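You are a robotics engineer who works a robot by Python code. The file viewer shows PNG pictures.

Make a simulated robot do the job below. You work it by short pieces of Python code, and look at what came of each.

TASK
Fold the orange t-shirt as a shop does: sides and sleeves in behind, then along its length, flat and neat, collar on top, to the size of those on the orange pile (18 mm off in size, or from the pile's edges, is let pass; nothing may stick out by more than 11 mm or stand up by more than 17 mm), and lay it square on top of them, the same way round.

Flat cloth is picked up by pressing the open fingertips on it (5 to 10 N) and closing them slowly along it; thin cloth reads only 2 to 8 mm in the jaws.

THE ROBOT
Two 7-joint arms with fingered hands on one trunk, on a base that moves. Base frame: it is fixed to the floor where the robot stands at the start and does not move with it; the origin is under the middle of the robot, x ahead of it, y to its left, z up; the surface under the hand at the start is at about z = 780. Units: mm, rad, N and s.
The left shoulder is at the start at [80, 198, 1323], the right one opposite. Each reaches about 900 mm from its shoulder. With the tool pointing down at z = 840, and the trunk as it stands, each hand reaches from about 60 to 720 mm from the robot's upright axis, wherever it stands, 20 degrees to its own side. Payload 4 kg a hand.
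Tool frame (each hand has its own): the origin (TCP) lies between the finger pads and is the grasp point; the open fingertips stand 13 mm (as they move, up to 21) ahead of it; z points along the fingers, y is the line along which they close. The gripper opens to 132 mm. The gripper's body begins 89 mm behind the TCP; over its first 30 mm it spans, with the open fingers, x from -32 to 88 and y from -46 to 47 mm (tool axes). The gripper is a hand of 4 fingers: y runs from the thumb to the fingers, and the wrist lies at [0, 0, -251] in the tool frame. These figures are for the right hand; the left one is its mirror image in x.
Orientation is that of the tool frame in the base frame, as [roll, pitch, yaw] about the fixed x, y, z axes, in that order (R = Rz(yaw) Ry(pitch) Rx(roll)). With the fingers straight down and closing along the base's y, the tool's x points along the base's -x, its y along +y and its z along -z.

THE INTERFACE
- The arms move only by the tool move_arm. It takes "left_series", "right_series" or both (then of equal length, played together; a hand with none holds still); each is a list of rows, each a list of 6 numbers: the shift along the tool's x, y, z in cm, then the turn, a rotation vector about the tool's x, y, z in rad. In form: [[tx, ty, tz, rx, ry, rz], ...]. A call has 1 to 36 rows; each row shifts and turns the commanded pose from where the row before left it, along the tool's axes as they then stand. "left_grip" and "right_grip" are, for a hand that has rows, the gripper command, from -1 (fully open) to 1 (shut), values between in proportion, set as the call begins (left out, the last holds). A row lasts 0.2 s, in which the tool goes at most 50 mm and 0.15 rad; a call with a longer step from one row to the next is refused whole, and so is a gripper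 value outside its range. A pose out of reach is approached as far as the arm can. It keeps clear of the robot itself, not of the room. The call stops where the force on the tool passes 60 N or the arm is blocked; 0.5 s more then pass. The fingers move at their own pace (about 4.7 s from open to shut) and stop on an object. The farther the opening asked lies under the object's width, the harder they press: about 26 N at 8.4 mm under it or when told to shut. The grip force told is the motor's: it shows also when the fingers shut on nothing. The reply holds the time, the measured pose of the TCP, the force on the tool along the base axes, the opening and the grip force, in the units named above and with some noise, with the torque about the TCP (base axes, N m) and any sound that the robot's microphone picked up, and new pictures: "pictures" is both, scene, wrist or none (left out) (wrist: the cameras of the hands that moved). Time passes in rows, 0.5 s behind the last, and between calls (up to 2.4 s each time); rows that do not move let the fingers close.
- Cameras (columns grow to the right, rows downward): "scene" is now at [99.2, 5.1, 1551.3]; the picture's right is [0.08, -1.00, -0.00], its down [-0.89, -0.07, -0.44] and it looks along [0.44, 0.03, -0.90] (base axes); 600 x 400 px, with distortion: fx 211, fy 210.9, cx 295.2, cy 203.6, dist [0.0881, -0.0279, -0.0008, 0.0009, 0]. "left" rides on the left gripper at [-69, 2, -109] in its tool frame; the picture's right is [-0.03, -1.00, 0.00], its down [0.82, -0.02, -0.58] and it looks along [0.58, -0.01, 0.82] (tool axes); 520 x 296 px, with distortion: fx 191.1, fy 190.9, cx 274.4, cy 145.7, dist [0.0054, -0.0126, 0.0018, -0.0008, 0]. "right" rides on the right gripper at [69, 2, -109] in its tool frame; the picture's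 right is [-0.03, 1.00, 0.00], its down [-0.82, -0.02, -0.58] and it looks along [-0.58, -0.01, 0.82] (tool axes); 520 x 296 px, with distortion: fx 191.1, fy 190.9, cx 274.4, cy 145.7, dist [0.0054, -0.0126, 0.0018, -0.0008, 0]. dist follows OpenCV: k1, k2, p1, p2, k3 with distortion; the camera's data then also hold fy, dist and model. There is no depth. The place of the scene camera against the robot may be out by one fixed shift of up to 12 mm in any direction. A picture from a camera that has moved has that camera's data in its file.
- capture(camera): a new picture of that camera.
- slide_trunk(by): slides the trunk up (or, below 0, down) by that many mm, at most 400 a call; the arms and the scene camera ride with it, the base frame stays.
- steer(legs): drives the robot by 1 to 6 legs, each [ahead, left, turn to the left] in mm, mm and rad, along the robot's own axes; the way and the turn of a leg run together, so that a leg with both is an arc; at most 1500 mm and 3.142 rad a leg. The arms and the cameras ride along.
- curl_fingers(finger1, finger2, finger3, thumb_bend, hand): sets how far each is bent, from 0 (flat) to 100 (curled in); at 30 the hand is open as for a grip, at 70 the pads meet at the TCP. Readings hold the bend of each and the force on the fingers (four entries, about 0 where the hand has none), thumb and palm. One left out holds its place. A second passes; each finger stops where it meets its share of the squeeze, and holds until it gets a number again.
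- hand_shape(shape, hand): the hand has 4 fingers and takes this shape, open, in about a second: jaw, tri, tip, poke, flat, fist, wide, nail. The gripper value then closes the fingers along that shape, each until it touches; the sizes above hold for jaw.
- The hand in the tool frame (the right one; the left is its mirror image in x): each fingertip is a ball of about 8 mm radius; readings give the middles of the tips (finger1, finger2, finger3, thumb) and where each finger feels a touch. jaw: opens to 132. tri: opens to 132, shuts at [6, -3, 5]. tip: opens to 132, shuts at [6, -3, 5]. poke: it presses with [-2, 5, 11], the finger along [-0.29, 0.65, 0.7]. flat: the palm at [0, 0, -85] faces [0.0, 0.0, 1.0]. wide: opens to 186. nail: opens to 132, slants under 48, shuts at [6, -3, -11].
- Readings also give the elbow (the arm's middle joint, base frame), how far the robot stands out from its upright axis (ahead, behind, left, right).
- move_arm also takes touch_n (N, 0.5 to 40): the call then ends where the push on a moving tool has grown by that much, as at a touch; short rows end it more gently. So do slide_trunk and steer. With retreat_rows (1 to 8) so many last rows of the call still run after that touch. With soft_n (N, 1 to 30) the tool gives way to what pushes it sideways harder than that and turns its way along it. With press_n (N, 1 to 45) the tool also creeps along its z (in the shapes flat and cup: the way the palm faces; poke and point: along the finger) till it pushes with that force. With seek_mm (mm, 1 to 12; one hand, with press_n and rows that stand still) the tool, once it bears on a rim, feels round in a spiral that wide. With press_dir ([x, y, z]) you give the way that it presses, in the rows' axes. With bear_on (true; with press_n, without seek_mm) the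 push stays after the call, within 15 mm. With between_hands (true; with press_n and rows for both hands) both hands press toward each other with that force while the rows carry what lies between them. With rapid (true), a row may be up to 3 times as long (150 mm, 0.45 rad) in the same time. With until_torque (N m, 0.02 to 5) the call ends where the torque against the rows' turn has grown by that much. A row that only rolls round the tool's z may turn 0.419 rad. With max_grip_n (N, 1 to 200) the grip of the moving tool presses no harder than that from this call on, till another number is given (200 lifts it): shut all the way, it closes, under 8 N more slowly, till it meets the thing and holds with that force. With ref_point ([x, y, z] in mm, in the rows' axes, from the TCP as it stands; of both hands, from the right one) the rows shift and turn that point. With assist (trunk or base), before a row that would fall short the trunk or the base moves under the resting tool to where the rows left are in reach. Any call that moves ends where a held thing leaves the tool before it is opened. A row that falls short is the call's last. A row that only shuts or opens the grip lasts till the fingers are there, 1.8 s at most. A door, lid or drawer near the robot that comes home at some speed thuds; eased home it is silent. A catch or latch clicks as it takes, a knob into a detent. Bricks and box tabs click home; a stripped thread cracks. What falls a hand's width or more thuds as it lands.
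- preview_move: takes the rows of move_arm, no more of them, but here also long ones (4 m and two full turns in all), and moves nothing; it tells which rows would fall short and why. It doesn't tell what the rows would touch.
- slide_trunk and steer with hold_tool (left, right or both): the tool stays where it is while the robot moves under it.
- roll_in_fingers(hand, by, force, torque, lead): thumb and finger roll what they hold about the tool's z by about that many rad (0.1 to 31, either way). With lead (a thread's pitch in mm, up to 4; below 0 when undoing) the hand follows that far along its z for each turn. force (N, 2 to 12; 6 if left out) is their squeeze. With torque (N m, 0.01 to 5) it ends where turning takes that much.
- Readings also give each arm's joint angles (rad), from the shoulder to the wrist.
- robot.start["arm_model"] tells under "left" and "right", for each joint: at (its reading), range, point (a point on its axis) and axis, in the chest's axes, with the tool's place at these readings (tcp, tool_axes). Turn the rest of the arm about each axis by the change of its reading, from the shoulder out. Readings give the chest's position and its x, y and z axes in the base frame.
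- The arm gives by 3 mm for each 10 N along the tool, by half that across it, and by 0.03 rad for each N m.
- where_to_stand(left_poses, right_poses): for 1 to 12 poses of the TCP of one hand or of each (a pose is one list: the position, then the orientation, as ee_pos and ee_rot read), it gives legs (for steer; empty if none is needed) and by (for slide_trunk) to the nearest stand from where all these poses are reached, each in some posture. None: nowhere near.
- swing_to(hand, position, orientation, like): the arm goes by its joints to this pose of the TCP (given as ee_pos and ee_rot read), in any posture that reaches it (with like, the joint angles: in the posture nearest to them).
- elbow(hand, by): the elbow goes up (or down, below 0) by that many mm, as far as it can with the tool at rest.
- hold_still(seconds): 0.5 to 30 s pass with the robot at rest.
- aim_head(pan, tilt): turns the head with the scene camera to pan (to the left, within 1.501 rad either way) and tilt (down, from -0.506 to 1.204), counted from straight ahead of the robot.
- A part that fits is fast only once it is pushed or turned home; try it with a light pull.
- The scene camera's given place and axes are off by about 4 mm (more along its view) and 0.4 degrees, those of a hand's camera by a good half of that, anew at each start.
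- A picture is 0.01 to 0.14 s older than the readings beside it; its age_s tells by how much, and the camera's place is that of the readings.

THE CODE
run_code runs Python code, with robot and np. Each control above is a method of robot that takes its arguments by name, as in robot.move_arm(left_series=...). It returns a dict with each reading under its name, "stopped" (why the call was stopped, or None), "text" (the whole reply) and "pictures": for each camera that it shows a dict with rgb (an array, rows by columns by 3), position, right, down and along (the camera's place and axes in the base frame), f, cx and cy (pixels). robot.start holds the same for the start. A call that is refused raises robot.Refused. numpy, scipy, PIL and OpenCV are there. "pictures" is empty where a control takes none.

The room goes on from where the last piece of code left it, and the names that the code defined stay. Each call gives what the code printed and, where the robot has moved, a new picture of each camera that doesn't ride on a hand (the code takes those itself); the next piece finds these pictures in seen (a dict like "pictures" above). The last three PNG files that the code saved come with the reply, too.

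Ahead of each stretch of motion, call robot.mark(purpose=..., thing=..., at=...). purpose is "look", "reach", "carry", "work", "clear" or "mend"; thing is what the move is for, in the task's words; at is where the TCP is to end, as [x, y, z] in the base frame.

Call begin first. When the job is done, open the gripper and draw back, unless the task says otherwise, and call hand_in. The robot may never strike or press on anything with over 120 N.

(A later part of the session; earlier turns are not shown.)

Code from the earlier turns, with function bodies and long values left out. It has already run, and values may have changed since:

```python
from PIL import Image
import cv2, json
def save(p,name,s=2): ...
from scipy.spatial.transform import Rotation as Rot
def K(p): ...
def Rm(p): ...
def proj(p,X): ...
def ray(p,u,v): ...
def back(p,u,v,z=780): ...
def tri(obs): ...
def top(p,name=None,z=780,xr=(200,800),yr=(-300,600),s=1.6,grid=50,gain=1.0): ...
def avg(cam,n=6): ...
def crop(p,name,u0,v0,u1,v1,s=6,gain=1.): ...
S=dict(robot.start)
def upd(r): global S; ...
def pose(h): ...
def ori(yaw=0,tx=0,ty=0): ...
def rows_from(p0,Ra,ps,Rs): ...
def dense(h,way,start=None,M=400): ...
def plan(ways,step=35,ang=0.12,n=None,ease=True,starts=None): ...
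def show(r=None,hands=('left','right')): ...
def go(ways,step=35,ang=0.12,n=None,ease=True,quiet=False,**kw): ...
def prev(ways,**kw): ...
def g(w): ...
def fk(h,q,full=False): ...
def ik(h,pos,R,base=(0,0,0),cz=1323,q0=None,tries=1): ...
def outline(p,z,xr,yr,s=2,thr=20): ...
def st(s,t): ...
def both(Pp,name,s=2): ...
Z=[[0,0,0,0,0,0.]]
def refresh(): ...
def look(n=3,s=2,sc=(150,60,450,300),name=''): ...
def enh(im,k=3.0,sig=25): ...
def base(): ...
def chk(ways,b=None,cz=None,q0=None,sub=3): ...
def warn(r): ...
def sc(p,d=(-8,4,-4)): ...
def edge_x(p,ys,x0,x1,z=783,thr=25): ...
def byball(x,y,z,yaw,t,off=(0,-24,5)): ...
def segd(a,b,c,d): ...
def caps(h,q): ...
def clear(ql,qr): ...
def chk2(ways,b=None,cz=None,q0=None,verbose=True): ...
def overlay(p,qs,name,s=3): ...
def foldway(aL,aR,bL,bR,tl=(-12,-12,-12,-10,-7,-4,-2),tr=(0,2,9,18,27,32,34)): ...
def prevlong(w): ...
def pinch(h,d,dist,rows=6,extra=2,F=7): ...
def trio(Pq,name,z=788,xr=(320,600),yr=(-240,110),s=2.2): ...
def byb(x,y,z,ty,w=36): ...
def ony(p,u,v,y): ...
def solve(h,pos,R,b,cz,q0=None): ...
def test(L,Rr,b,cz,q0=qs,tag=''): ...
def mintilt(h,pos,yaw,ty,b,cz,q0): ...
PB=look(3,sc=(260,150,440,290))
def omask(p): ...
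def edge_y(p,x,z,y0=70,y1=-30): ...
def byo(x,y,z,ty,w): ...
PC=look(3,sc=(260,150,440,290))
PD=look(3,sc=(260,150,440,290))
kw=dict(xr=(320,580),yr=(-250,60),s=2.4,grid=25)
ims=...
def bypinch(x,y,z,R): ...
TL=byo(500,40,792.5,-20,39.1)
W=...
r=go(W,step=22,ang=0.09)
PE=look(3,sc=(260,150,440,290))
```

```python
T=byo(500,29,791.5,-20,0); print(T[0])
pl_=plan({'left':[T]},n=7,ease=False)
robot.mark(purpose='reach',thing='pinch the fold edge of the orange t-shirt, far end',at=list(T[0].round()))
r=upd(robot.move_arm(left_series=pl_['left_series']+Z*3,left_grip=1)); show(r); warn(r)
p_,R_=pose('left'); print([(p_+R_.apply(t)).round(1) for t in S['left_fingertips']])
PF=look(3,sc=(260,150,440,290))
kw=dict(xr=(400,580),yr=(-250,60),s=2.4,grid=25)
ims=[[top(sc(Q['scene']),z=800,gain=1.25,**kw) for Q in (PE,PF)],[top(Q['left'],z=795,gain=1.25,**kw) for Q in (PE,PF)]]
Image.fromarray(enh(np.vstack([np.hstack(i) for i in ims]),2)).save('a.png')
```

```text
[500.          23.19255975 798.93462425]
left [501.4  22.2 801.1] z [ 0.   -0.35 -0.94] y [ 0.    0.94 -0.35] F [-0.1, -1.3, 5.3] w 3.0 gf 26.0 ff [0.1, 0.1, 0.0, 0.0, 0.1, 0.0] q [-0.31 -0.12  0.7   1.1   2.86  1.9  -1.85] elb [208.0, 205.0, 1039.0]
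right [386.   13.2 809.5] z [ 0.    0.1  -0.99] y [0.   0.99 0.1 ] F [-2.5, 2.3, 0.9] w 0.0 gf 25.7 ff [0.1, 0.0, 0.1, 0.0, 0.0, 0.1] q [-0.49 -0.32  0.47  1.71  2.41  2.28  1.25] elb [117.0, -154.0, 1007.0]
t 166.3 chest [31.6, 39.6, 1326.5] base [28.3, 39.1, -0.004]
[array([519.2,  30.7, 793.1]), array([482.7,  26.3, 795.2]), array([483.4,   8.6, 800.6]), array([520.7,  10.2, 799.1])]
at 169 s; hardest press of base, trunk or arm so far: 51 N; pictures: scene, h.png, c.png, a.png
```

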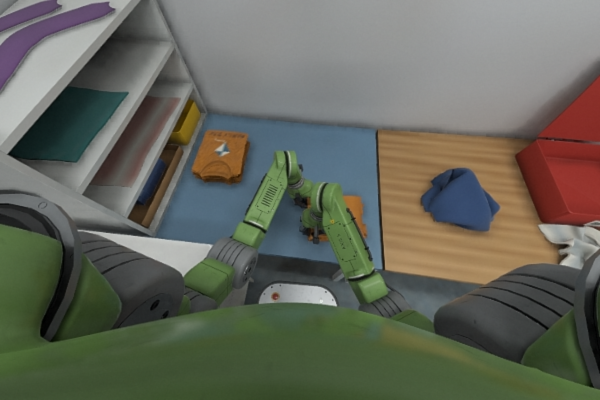

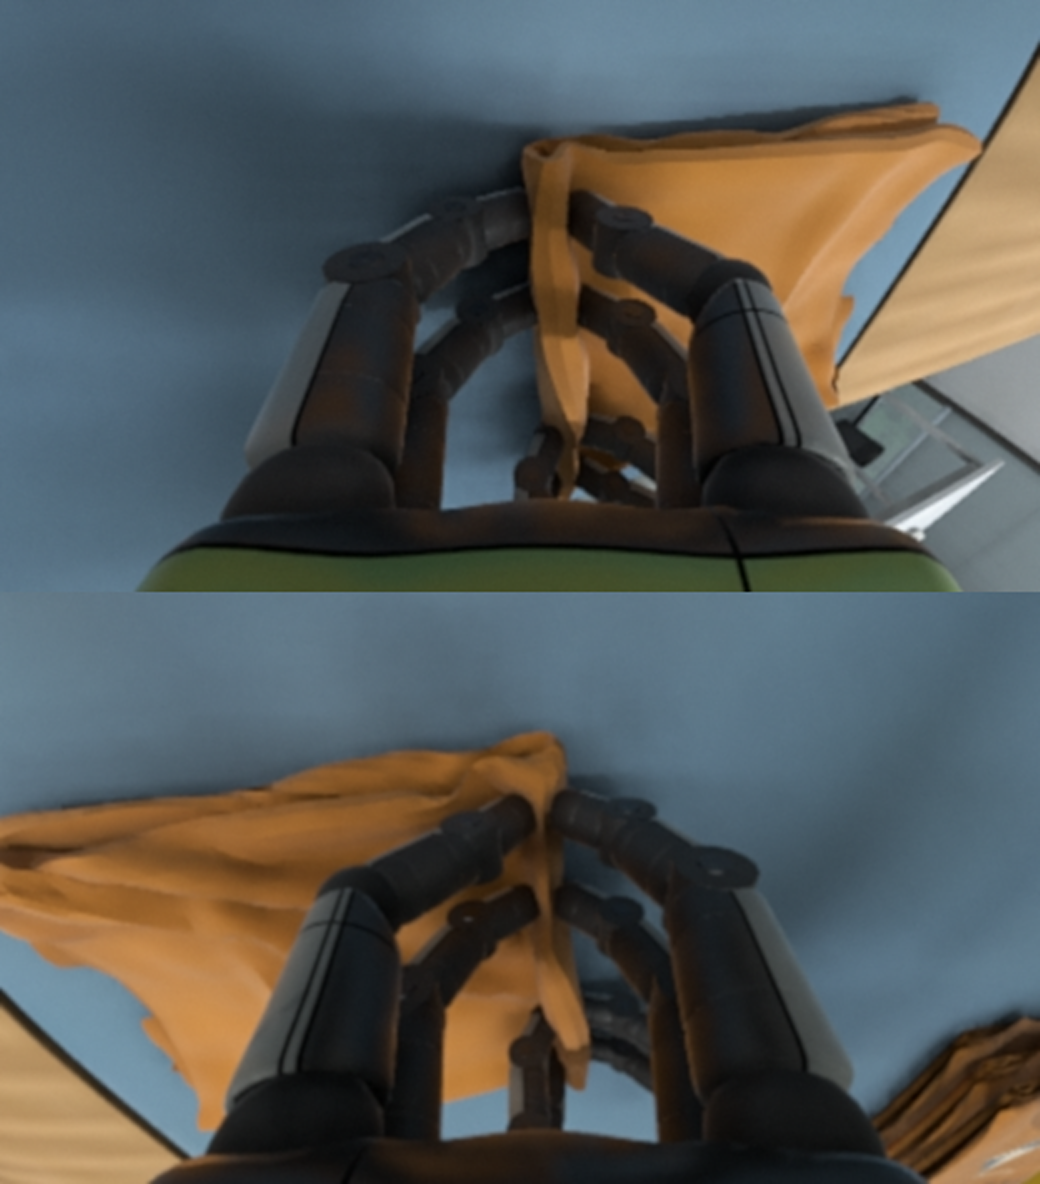

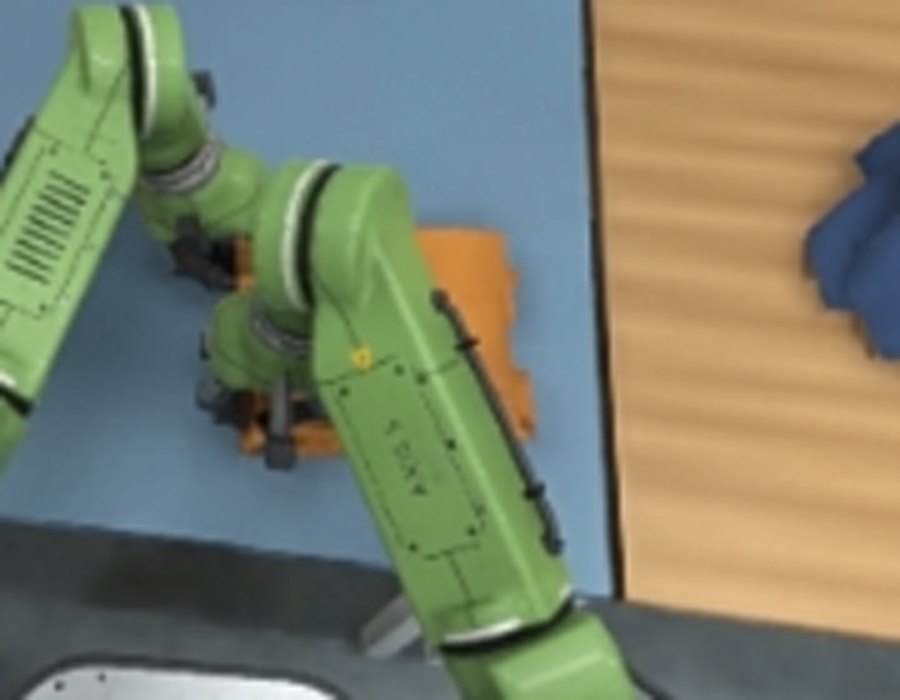

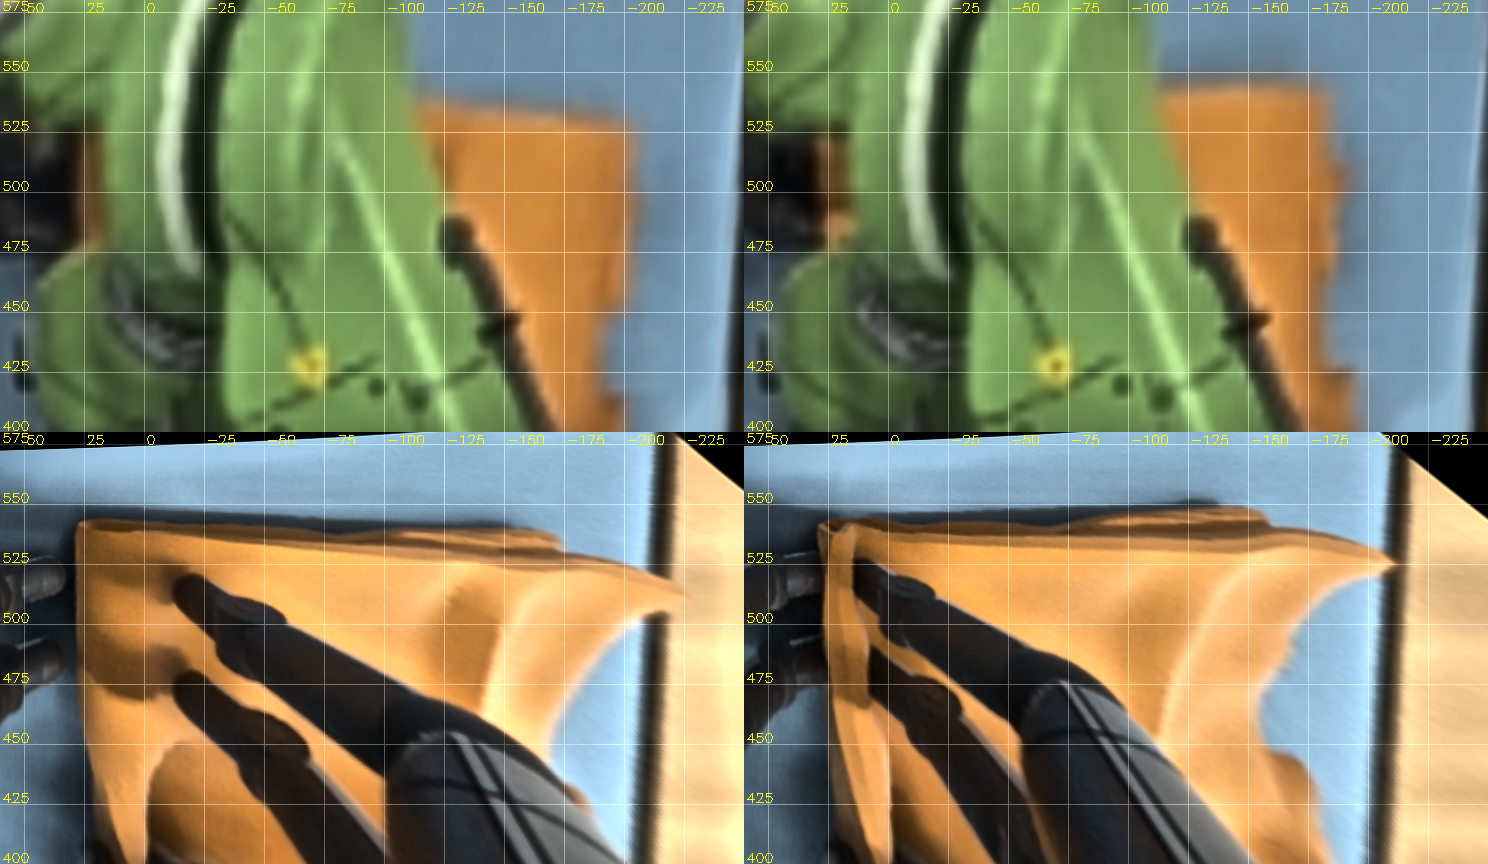

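```python
p=PB['left']; crop(p,'a.png',190,190,350,265,8,1.6)
for nm,(u,v) in {'strip L':(524/2,436/2),'strip R':(597/2,428/2),'col L':(487/2,440/2),'col R':(628/2,422/2)}.items():
    d=ray(p,u,v); print(nm,[ (p['position']+d*(x-p['position'][0])/d[0]).round(0) for x in (0,50,100,150)])
# base outline and table legs from the scene picture
crop(PE['scene'],'b.png',170,220,400,320,6,1.5)
```

```text
strip L [array([  0., 111., 587.]), array([ 50., 115., 620.]), array([100., 120., 654.]), array([150., 125., 687.])]
strip R [array([  0., -19., 597.]), array([ 50.,  -4., 630.]), array([100.,  12., 663.]), array([150.,  28., 695.])]
col L [array([  0., 174., 581.]), array([ 50., 173., 615.]), array([100., 173., 649.]), array([150., 172., 683.])]
col R [array([  0., -79., 597.]), array([ 50., -58., 629.]), array([100., -37., 662.]), array([150., -16., 695.])]
at 169 s; hardest press of base, trunk or arm so far: 51 N; pictures: a.png, b.png
```

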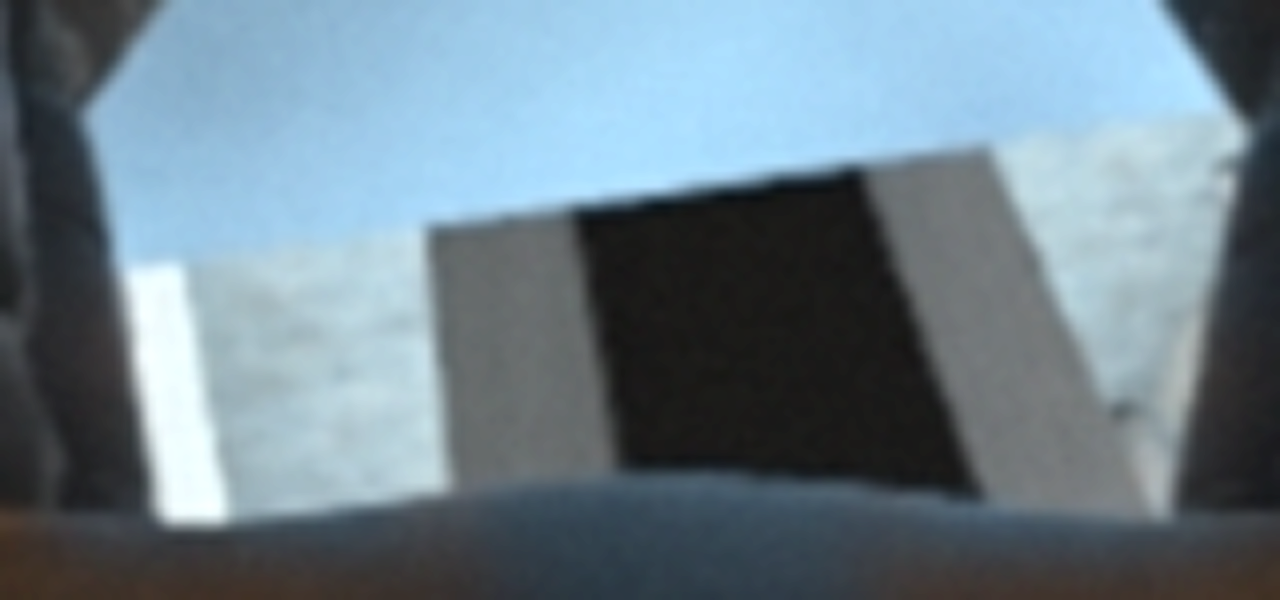

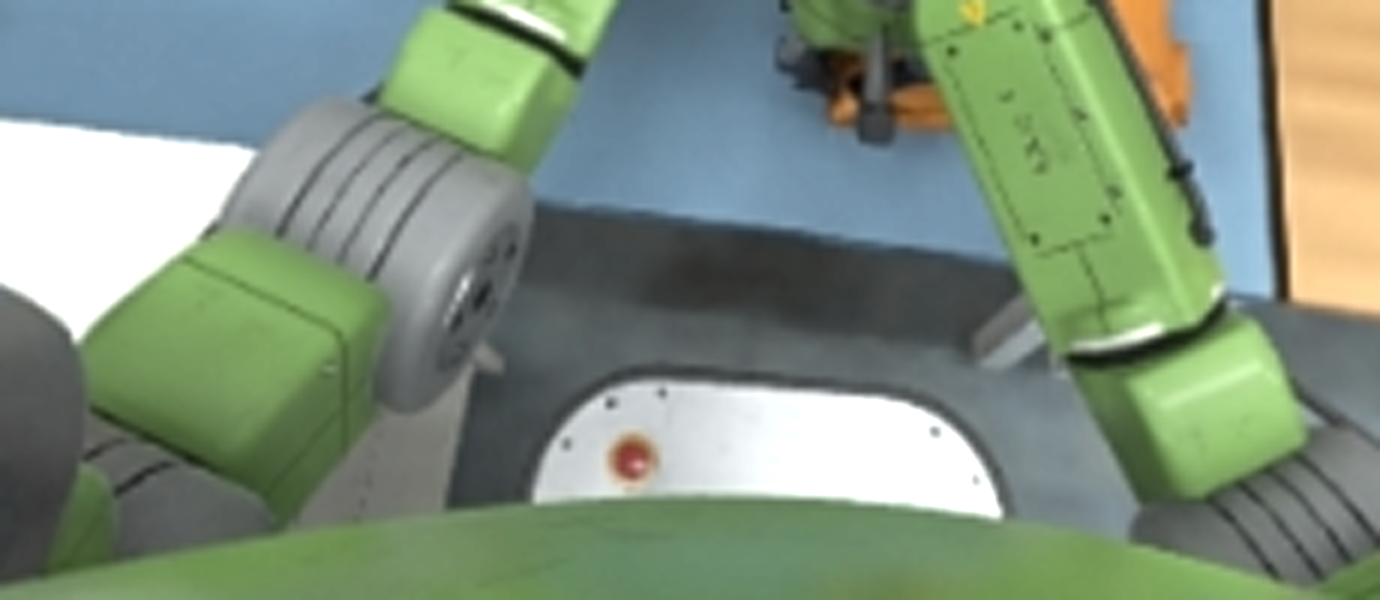

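```python
p=sc(PE['scene'])
for nm,(u,v) in {'R foot a':(975/6+170,358/6+220),'R foot b':(1000/6+170,370/6+220),'L foot a':(503/6+170,362/6+220),'L foot b':(495/6+170,374/6+220),'cab':(447/6+170,500/6+220),'cab2':(472/6+170,370/6+220)}.items(): print(nm,back(p,u,v,0).round())
for z in (0,150,300):
    print(z,[back(p,u/6+170,v/6+220,z)[:2].round() for u,v in [(525,500),(555,410),(640,366),(900,383),(975,430),(1012,510)]])
def feas(h,pos,ty,b,cz,txs=range(0,62,4),seeds=None):
    out=[]
    for tx in txs:
        ok=False
        for q0 in seeds:
            e,q=ik(h,pos,ori(90,tx,ty),base=b,cz=cz,q0=q0)
            if e<0.5: ok=True;break
        if ok: out.append(tx)
    return out
sL=[np.array([-0.06,1.3,-0.1,0.36,2.7,1.5,-0.7]),np.array([0.1,-0.3,1.4,0.7,2.3,2.2,-0.6])]
sR=[np.array([-0.36,1.3,-0.05,0.33,2.6,1.5,0.3]),np.array([-0.7,0.2,1.0,0.7,2.2,2.2,0.3])]
for b in [(160,45,0.3),(160,45,0.42)]:
  for cz in (1320,1260,1200):
    print(b,cz)
    for x,z in [(550,1060),(640,1010),(740,920),(815,858)]:
        a=feas('left',(x,458,z),6,b,cz,seeds=sL); c=feas('right',(x,343,z),6,b,cz,seeds=sR)
        print('   ',x,z,(a[0],a[-1]) if a else None,(c[0],c[-1]) if c else None)
```

```text
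R foot a [ 321. -194.    0.]
R foot b [ 310. -223.    0.]
L foot a [278. 345.   0.]
L foot b [265. 352.   0.]
cab [136. 382.   0.]
cab2 [268. 379.   0.]
0 [array([141., 298.]), array([232., 278.]), array([284., 188.]), array([ 288., -109.]), array([ 246., -193.]), array([ 170., -232.])]
150 [array([140., 274.]), array([222., 256.]), array([269., 175.]), array([272., -94.]), array([ 234., -170.]), array([ 165., -204.])]
300 [array([138., 250.]), array([211., 234.]), array([253., 161.]), array([256., -79.]), array([ 222., -146.]), array([ 161., -177.])]
(160, 45, 0.3) 1320
    550 1060 (8, 48) (0, 60)
    640 1010 (0, 44) (0, 60)
    740 920 (0, 36) (0, 60)
    815 858 (16, 28) (28, 60)
(160, 45, 0.3) 1260
    550 1060 (24, 52) (0, 60)
    640 1010 (0, 48) (0, 60)
    740 920 (0, 44) (0, 60)
    815 858 (8, 36) (20, 60)
(160, 45, 0.3) 1200
    550 1060 (36, 56) (0, 60)
    640 1010 (0, 56) (0, 60)
    740 920 (0, 48) (0, 60)
    815 858 (8, 40) (16, 60)
(160, 45, 0.42) 1320
    550 1060 (4, 48) (0, 60)
    640 1010 (0, 44) (0, 60)
    740 920 (0, 36) (0, 60)
    815 858 (20, 24) (16, 60)
(160, 45, 0.42) 1260
    550 1060 (20, 52) (0, 60)
    640 1010 (0, 52) (0, 60)
    740 920 (0, 44) (0, 60)
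    815 858 (16, 32) (8, 60)
(160, 45, 0.42) 1200
    550 1060 (32, 60) (4, 60)
    640 1010 (0, 56) (0, 60)
    740 920 (0, 48) (0, 60)
    815 858 (12, 40) (8, 60)
at 169 s; hardest press of base, trunk or arm so far: 51 N; pictures: none, as the robot has not moved
```

```python
def pair(c,th,tl,tr,ll=0,lr=0,sp=115,dz=0):
    Rz=Rot.from_euler('z',th,degrees=True); u=Rz.apply([1,0,0]); c=np.array(c,float)
    L=bypinch(*(c+u*sp/2+[0,0,dz/2]),Rz*ori(0,ll,tl)); Rr=bypinch(*(c-u*sp/2-[0,0,dz/2]),Rz*ori(0,lr,tr))
    return L,Rr
def ways(ps): return {'left':[a for a,b in ps],'right':[b for a,b in ps]}
W=ways([pair((444,5,850),3,-19,4),pair((446,-20,930),10,-20,0),pair((455,-15,1015),25,-26,-6,2,4),pair((485,80,1090),48,-32,-18,4,6),pair((527,233,1154),69.4,-33,-26,6,7)])
q=chk2(W); r=prev(W,step=25,ang=0.09)
```

```text
0 {'left': np.float64(0.0), 'right': np.float64(0.0)} (32, 'wr', 'wr') [-0.36 -0.15  0.81  1.16  2.75  2.07 -1.8 ] [-0.48 -0.4   0.69  1.68  2.21  2.52  1.02] uaL [  56.  206. -166.] uaR [  21. -228. -154.]
1 {'left': np.float64(0.0), 'right': np.float64(0.0)} (30, 'wr', 'wr') [-0.4  -0.17  0.98  1.21  2.61  2.28 -1.72] [-0.43 -0.71  1.33  1.41  1.95  2.75  0.63] uaL [  53.  209. -165.] uaR [ -20. -243. -128.]
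2 {'left': np.float64(0.0), 'right': np.float64(10.3)} (37, 'wr', 'wr') [-0.36 -0.27  1.12  1.41  2.53  2.4  -1.54] [-0.48 -0.86  1.63  1.4   1.75  2.83  0.27] uaL [  37.  213. -162.] uaR [ -34. -256. -109.]
3 {'left': np.float64(0.0), 'right': np.float64(20.5)} (34, 'wr', 'wr') [-0.12 -0.42  1.28  1.6   2.41  2.53 -1.45] [-0.73 -0.53  1.63  1.21  1.51  2.83 -0.03] uaL [  11.  205. -153.] uaR [  16. -254. -145.]
4 {'left': np.float64(0.0), 'right': np.float64(0.0)} (19, 'fb', 'fb') [ 0.25 -0.38  1.52  1.41  2.28  2.66 -1.55] [-0.9   0.2   1.37  0.76  1.54  2.72 -0.17] uaL [  19.  182. -156.] uaR [ 100. -171. -164.]
29 rows
right hand would fall short: row 13, 14, 15, 16 (row 13: joint 3, 6 at its end (1 is at the shoulder); short by 15.0 mm and 0.052 rad; another posture of the arm reaches the last pose; with assist the robot looks for a place from which the rows are in reach)
left fingertips at the last pose, as now bent (base frame): [[544.0, 307.0, 1149.0], [535.0, 272.0, 1148.0], [550.0, 266.0, 1158.0], [560.0, 301.0, 1159.0]]
right fingertips at the last pose, as now bent (base frame): [[495.0, 163.0, 1149.0], [505.0, 197.0, 1153.0], [520.0, 191.0, 1161.0], [508.0, 157.0, 1158.0]]
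at 169 s; hardest press of base, trunk or arm so far: 51 N; pictures: scene
```

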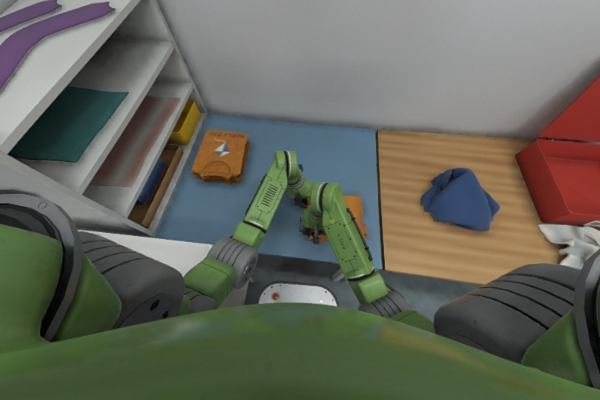

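```python
W=ways([pair((446,5,850),4,-19,4),pair((462,-15,925),14,-20,-1,1,3),pair((495,5,1000),32,-24,-9,3,6),pair((530,85,1065),52,-27,-16,5,8),pair((546,195,1107),65.4,-28,-20,6,8)])
q=chk2(W); r=prev(W,step=25,ang=0.09)
b=(155,40,0.43)
Wd=ways([pair((555,400,1037),90,-28,-20,6,8),pair((630,400,985),90,-25,-18,6,8),pair((710,400,920),90,-22,-16,6,8),pair((790,400,856),90,-20,-15,6,8),pair((830,400,862),90,-28,-22,6,8)])
q=chk2(Wd,b=b,cz=1257,q0=q)
```

```text
0 {'left': np.float64(0.0), 'right': np.float64(0.0)} (32, 'wr', 'wr') [-0.35 -0.15  0.81  1.16  2.75  2.07 -1.79] [-0.47 -0.4   0.69  1.67  2.21  2.52  1.  ] uaL [  56.  206. -166.] uaR [  21. -227. -155.]
1 {'left': np.float64(0.0), 'right': np.float64(0.0)} (33, 'wr', 'wr') [-0.38 -0.15  0.94  1.22  2.63  2.23 -1.65] [-0.44 -0.62  1.2   1.48  1.97  2.7   0.6 ] uaL [  56.  207. -166.] uaR [  -9. -239. -136.]
2 {'left': np.float64(0.0), 'right': np.float64(0.0)} (33, 'wr', 'wr') [-0.31 -0.2   1.06  1.34  2.51  2.33 -1.45] [-0.48 -0.65  1.56  1.23  1.82  2.71  0.26] uaL [  48.  208. -165.] uaR [ -11. -245. -134.]
3 {'left': np.float64(0.0), 'right': np.float64(0.0)} (31, 'wr', 'wr') [-0.14 -0.26  1.22  1.41  2.34  2.47 -1.38] [-0.61 -0.37  1.63  0.97  1.8   2.64  0.04] uaL [  36.  204. -162.] uaR [  29. -232. -156.]
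4 {'left': np.float64(0.0), 'right': np.float64(0.0)} (25, 'fb', 'fb') [ 0.11 -0.29  1.39  1.35  2.26  2.58 -1.48] [-0.77  0.06  1.45  0.73  1.81  2.57  0.01] uaL [  31.  192. -161.] uaR [  86. -191. -167.]
25 rows
every row is in reach
left fingertips at the last pose, as now bent (base frame): [[568.0, 268.0, 1102.0], [557.0, 233.0, 1101.0], [572.0, 226.0, 1109.0], [585.0, 261.0, 1111.0]]
right fingertips at the last pose, as now bent (base frame): [[509.0, 129.0, 1101.0], [522.0, 162.0, 1107.0], [537.0, 154.0, 1113.0], [523.0, 122.0, 1109.0]]
0 {'left': np.float64(0.0), 'right': np.float64(0.0)} (24, 'fb', 'fb') [ 0.12 -0.29  1.38  1.35  2.27  2.58 -1.49] [-0.78  0.07  1.44  0.73  1.81  2.57  0.02] uaL [  31.  192. -161.] uaR [  87. -190. -167.]
1 {'left': np.float64(0.0), 'right': np.float64(0.0)} (23, 'fb', 'fb') [ 0.01 -0.02  1.11  1.19  2.37  2.33 -1.26] [-0.61  0.18  1.19  0.77  2.07  2.34  0.09] uaL [  76.  198. -168.] uaR [ 104. -180. -165.]
2 {'left': np.float64(0.0), 'right': np.float64(0.0)} (22, 'fb', 'fb') [-0.07  0.29  0.79  0.96  2.51  2.02 -1.02] [-0.47  0.38  0.88  0.69  2.32  2.05  0.18] uaL [ 128.  194. -160.] uaR [ 134. -170. -156.]
3 {'left': np.float64(0.0), 'right': np.float64(0.0)} (21, 'fb', 'fb') [-0.12  0.74  0.36  0.62  2.67  1.61 -0.79] [-0.35  0.71  0.48  0.5   2.54  1.69  0.27] uaL [ 191.  184. -124.] uaR [ 182. -160. -127.]
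4 {'left': np.float64(0.0), 'right': np.float64(0.0)} (22, 'fb', 'fb') [-0.12  0.81  0.26  0.6   2.8   1.39 -0.71] [-0.34  0.78  0.39  0.49  2.52  1.53  0.34] uaL [ 199.  183. -116.] uaR [ 190. -158. -119.]
at 169 s; hardest press of base, trunk or arm so far: 51 N; pictures: scene
```

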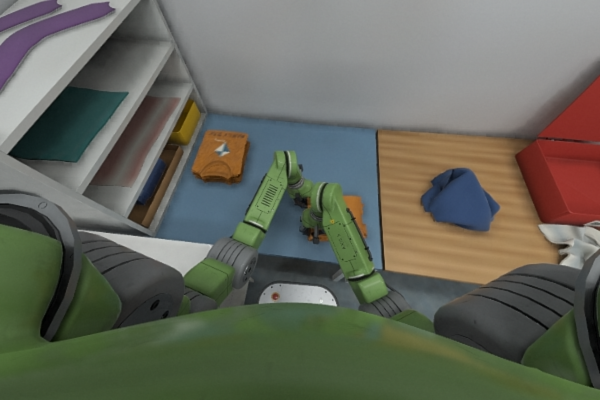

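```python
W=ways([pair((446,5,850),4,-19,4),pair((462,-15,925),14,-20,-1,1,3)])
robot.mark(purpose='carry',thing='folded orange t-shirt to the pile',at=[462,-15,930])
r=go(W,step=20,ang=0.08); warn(r)
PG=look(3,sc=(240,120,420,290))
```

```text
left [517.    1.2 926.9] z [ 0.1  -0.32 -0.94] y [-0.23  0.91 -0.33] F [-1.2, 0.1, -0.6] w 2.7 gf 25.7 ff [0.0, 0.1, 0.1, 0.0, 0.1, 0.0] q [-0.38 -0.13  0.87  1.27  2.61  2.24 -1.65] elb [222.0, 192.0, 1066.0]
right [405.6 -29.5 929.8] z [ 0.06 -0.   -1.  ] y [-0.24  0.97 -0.02] F [1.9, 2.9, -1.3] w 0.0 gf 25.8 ff [0.1, 0.0, 0.0, 0.1, 0.1, 0.0] q [-0.44 -0.55  1.06  1.58  1.88  2.79  0.51] elb [133.0, -147.0, 1059.0]
t 171.1 chest [32.4, 39.8, 1330.8] base [28.3, 39.1, -0.004]
at 172 s; hardest press of base, trunk or arm so far: 51 N; pictures: scene, h.png, c.png
```

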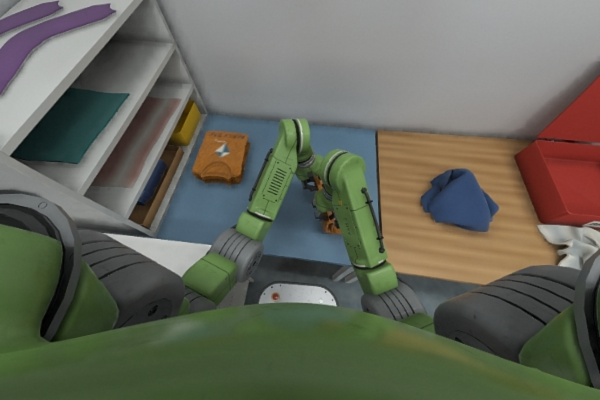

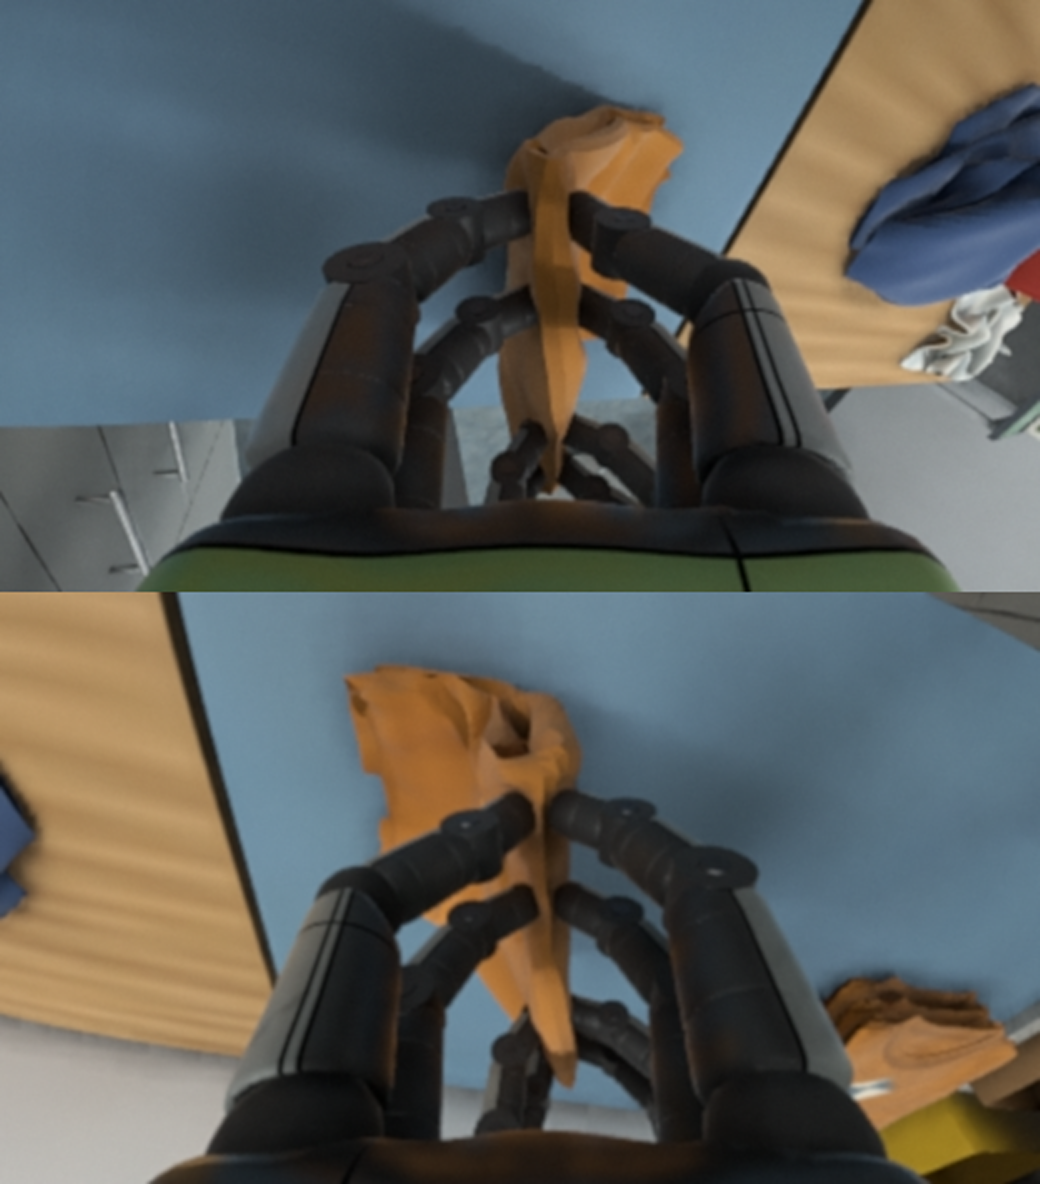

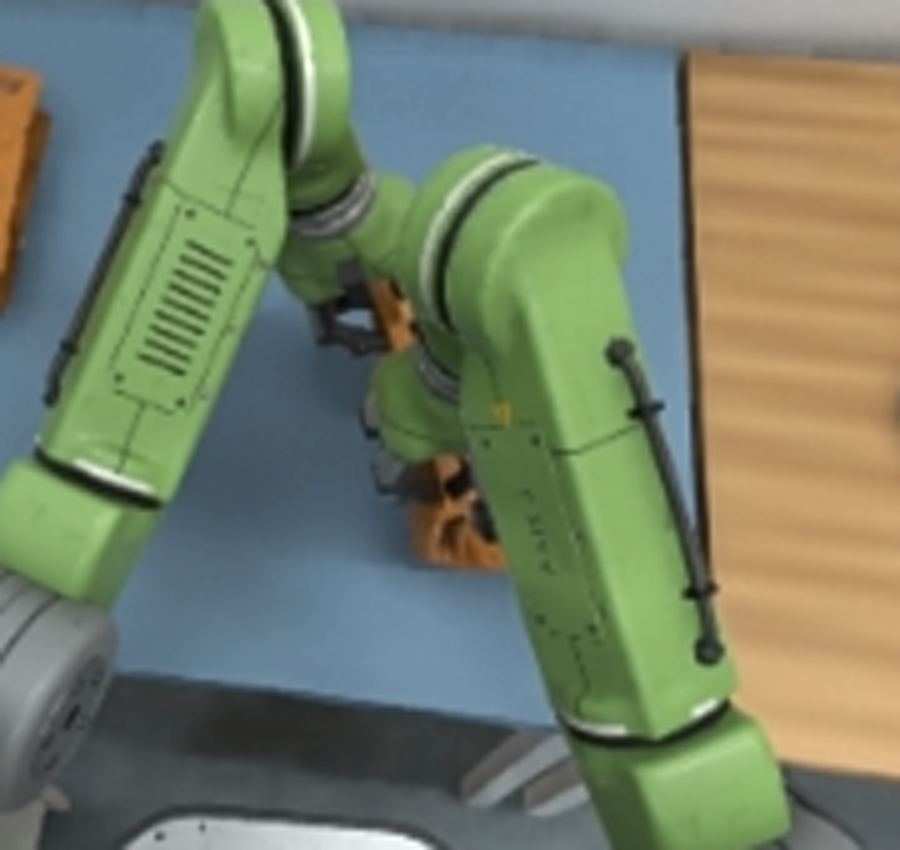

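```python
W=ways([pair((480,-15,975),22,-22,-5,2,4),pair((500,5,1020),34,-25,-11,3,6),pair((533,85,1072),52,-27,-16,5,8),pair((553,185,1107),65.4,-28,-20,6,8)])
q=chk2(W); r=prev(W,step=16,ang=0.06); assert 'every row is in reach' in r['text']
robot.mark(purpose='carry',thing='folded orange t-shirt to the pile',at=[553,185,1110])
r=go(W,step=16,ang=0.06); warn(r)
PH=look(3,sc=(150,80,350,290))
```

```text
0 {'left': np.float64(0.0), 'right': np.float64(0.0)} (32, 'wr', 'wr') [-0.36 -0.12  0.95  1.31  2.54  2.33 -1.57] [-0.44 -0.64  1.41  1.35  1.77  2.83  0.3 ] uaL [  60.  205. -166.] uaR [ -12. -240. -134.]
1 {'left': np.float64(0.0), 'right': np.float64(0.0)} (32, 'wr', 'wr') [-0.31 -0.16  1.03  1.4   2.47  2.39 -1.46] [-0.5  -0.62  1.58  1.22  1.71  2.79  0.14] uaL [  54.  206. -166.] uaR [  -7. -244. -136.]
2 {'left': np.float64(0.0), 'right': np.float64(0.0)} (31, 'wr', 'wr') [-0.14 -0.22  1.18  1.44  2.31  2.51 -1.42] [-0.61 -0.33  1.58  1.    1.74  2.71 -0.02] uaL [  43.  203. -164.] uaR [  34. -229. -158.]
3 {'left': np.float64(0.0), 'right': np.float64(0.0)} (25, 'fb', 'fb') [ 0.08 -0.24  1.3   1.39  2.23  2.6  -1.47] [-0.74  0.06  1.39  0.81  1.79  2.6  -0.05] uaL [  40.  194. -163.] uaR [  86. -191. -167.]
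28 rows
every row is in reach
left fingertips at the last pose, as now bent (base frame): [[576.0, 259.0, 1104.0], [564.0, 224.0, 1103.0], [579.0, 217.0, 1110.0], [592.0, 251.0, 1112.0]]
right fingertips at the last pose, as now bent (base frame): [[517.0, 120.0, 1100.0], [530.0, 153.0, 1106.0], [545.0, 145.0, 1112.0], [531.0, 113.0, 1108.0]]
left [ 574.7  239.1 1110.7] z [ 0.47 -0.11 -0.87] y [-0.79  0.39 -0.48] F [0.8, 1.5, 0.6] w 2.7 gf 25.7 ff [0.1, 0.0, 0.1, 0.1, 0.0, 0.0] q [ 0.09 -0.22  1.25  1.44  2.23  2.61 -1.48] elb [236.0, 247.0, 1115.0]
right [ 528.4  133.9 1111.1] z [ 0.36 -0.02 -0.93] y [-0.85  0.41 -0.34] F [0.4, 1.1, 0.5] w 0.0 gf 25.9 ff [0.0, 0.0, 0.0, 0.1, 0.0, 0.1] q [-0.74  0.05  1.39  0.82  1.8   2.59 -0.04] elb [243.0, -37.0, 1180.0]
t 178.3 chest [33.2, 41.3, 1334.5] base [28.3, 39.1, -0.004]
at 179 s; hardest press of base, trunk or arm so far: 51 N; pictures: scene, h.png, c.png
```

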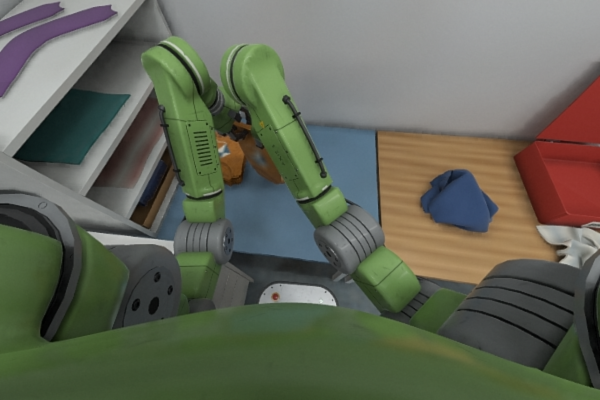

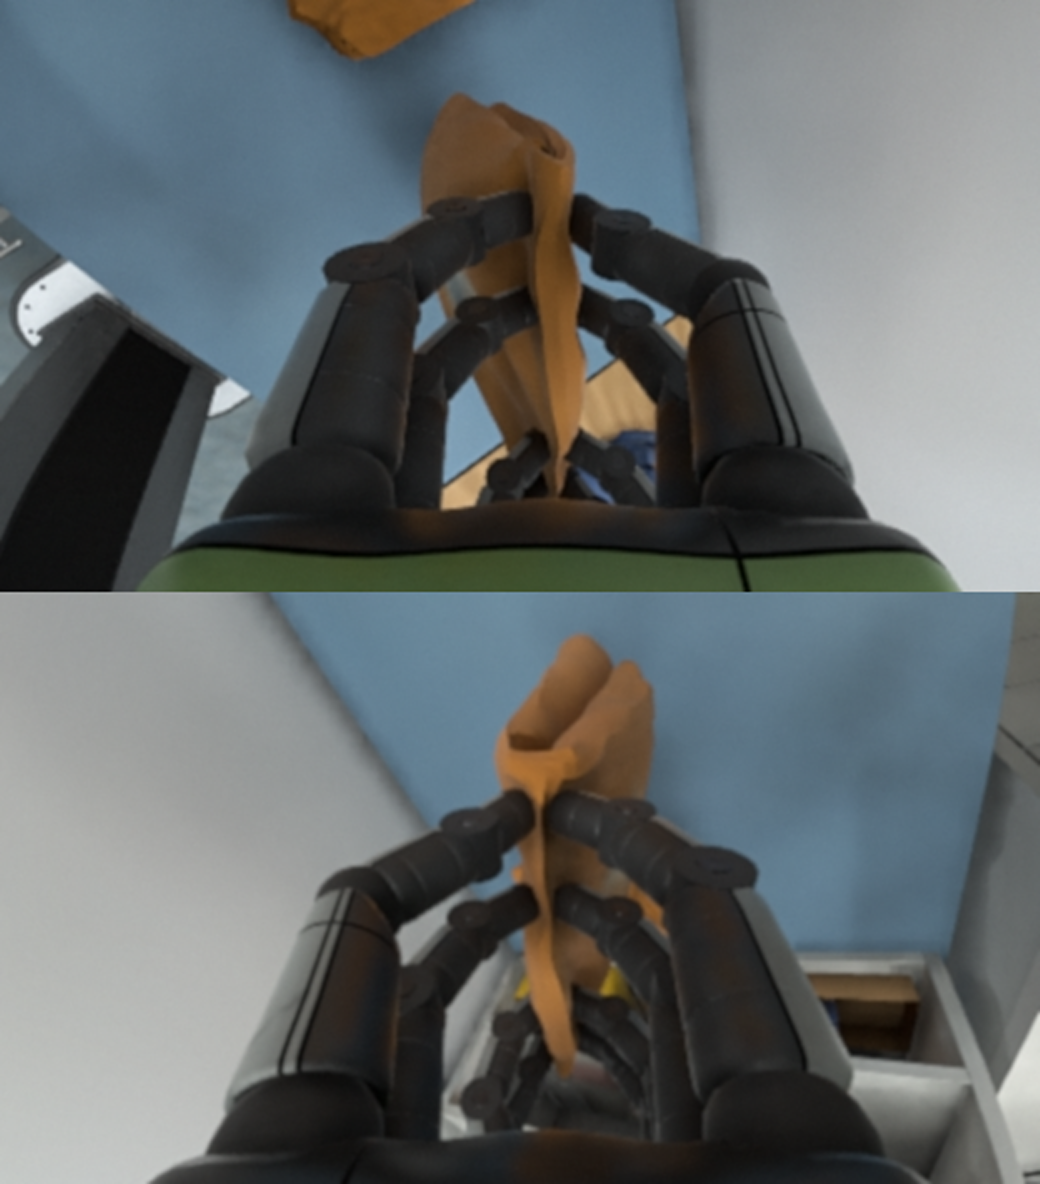

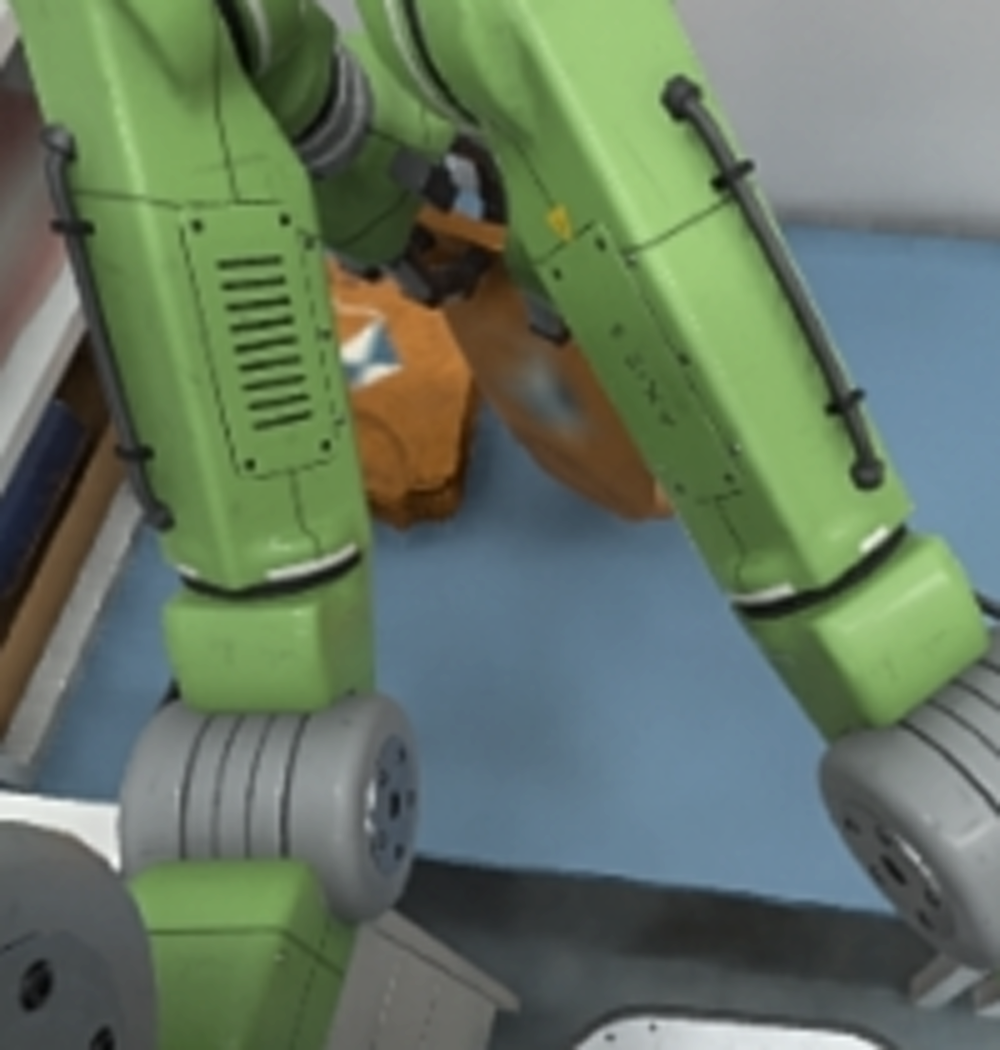

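```python
a=cv2.resize(PH['left']['rgb'][35:260,195:320],None,fx=5,fy=5,interpolation=cv2.INTER_CUBIC)
b_=cv2.resize(PH['right']['rgb'][15:240,225:350],None,fx=5,fy=5,interpolation=cv2.INTER_CUBIC)
Image.fromarray(np.clip(np.hstack([a,b_])*1.6,0,255).astype(np.uint8)).save('a.png')
crop(PH['left'],'b.png',0,95,140,225,8,1.2)
crop(PH['scene'],'c.png',245,270,350,315,10,1.0)
```

```text
at 179 s; hardest press of base, trunk or arm so far: 51 N; pictures: a.png, b.png, c.png
```

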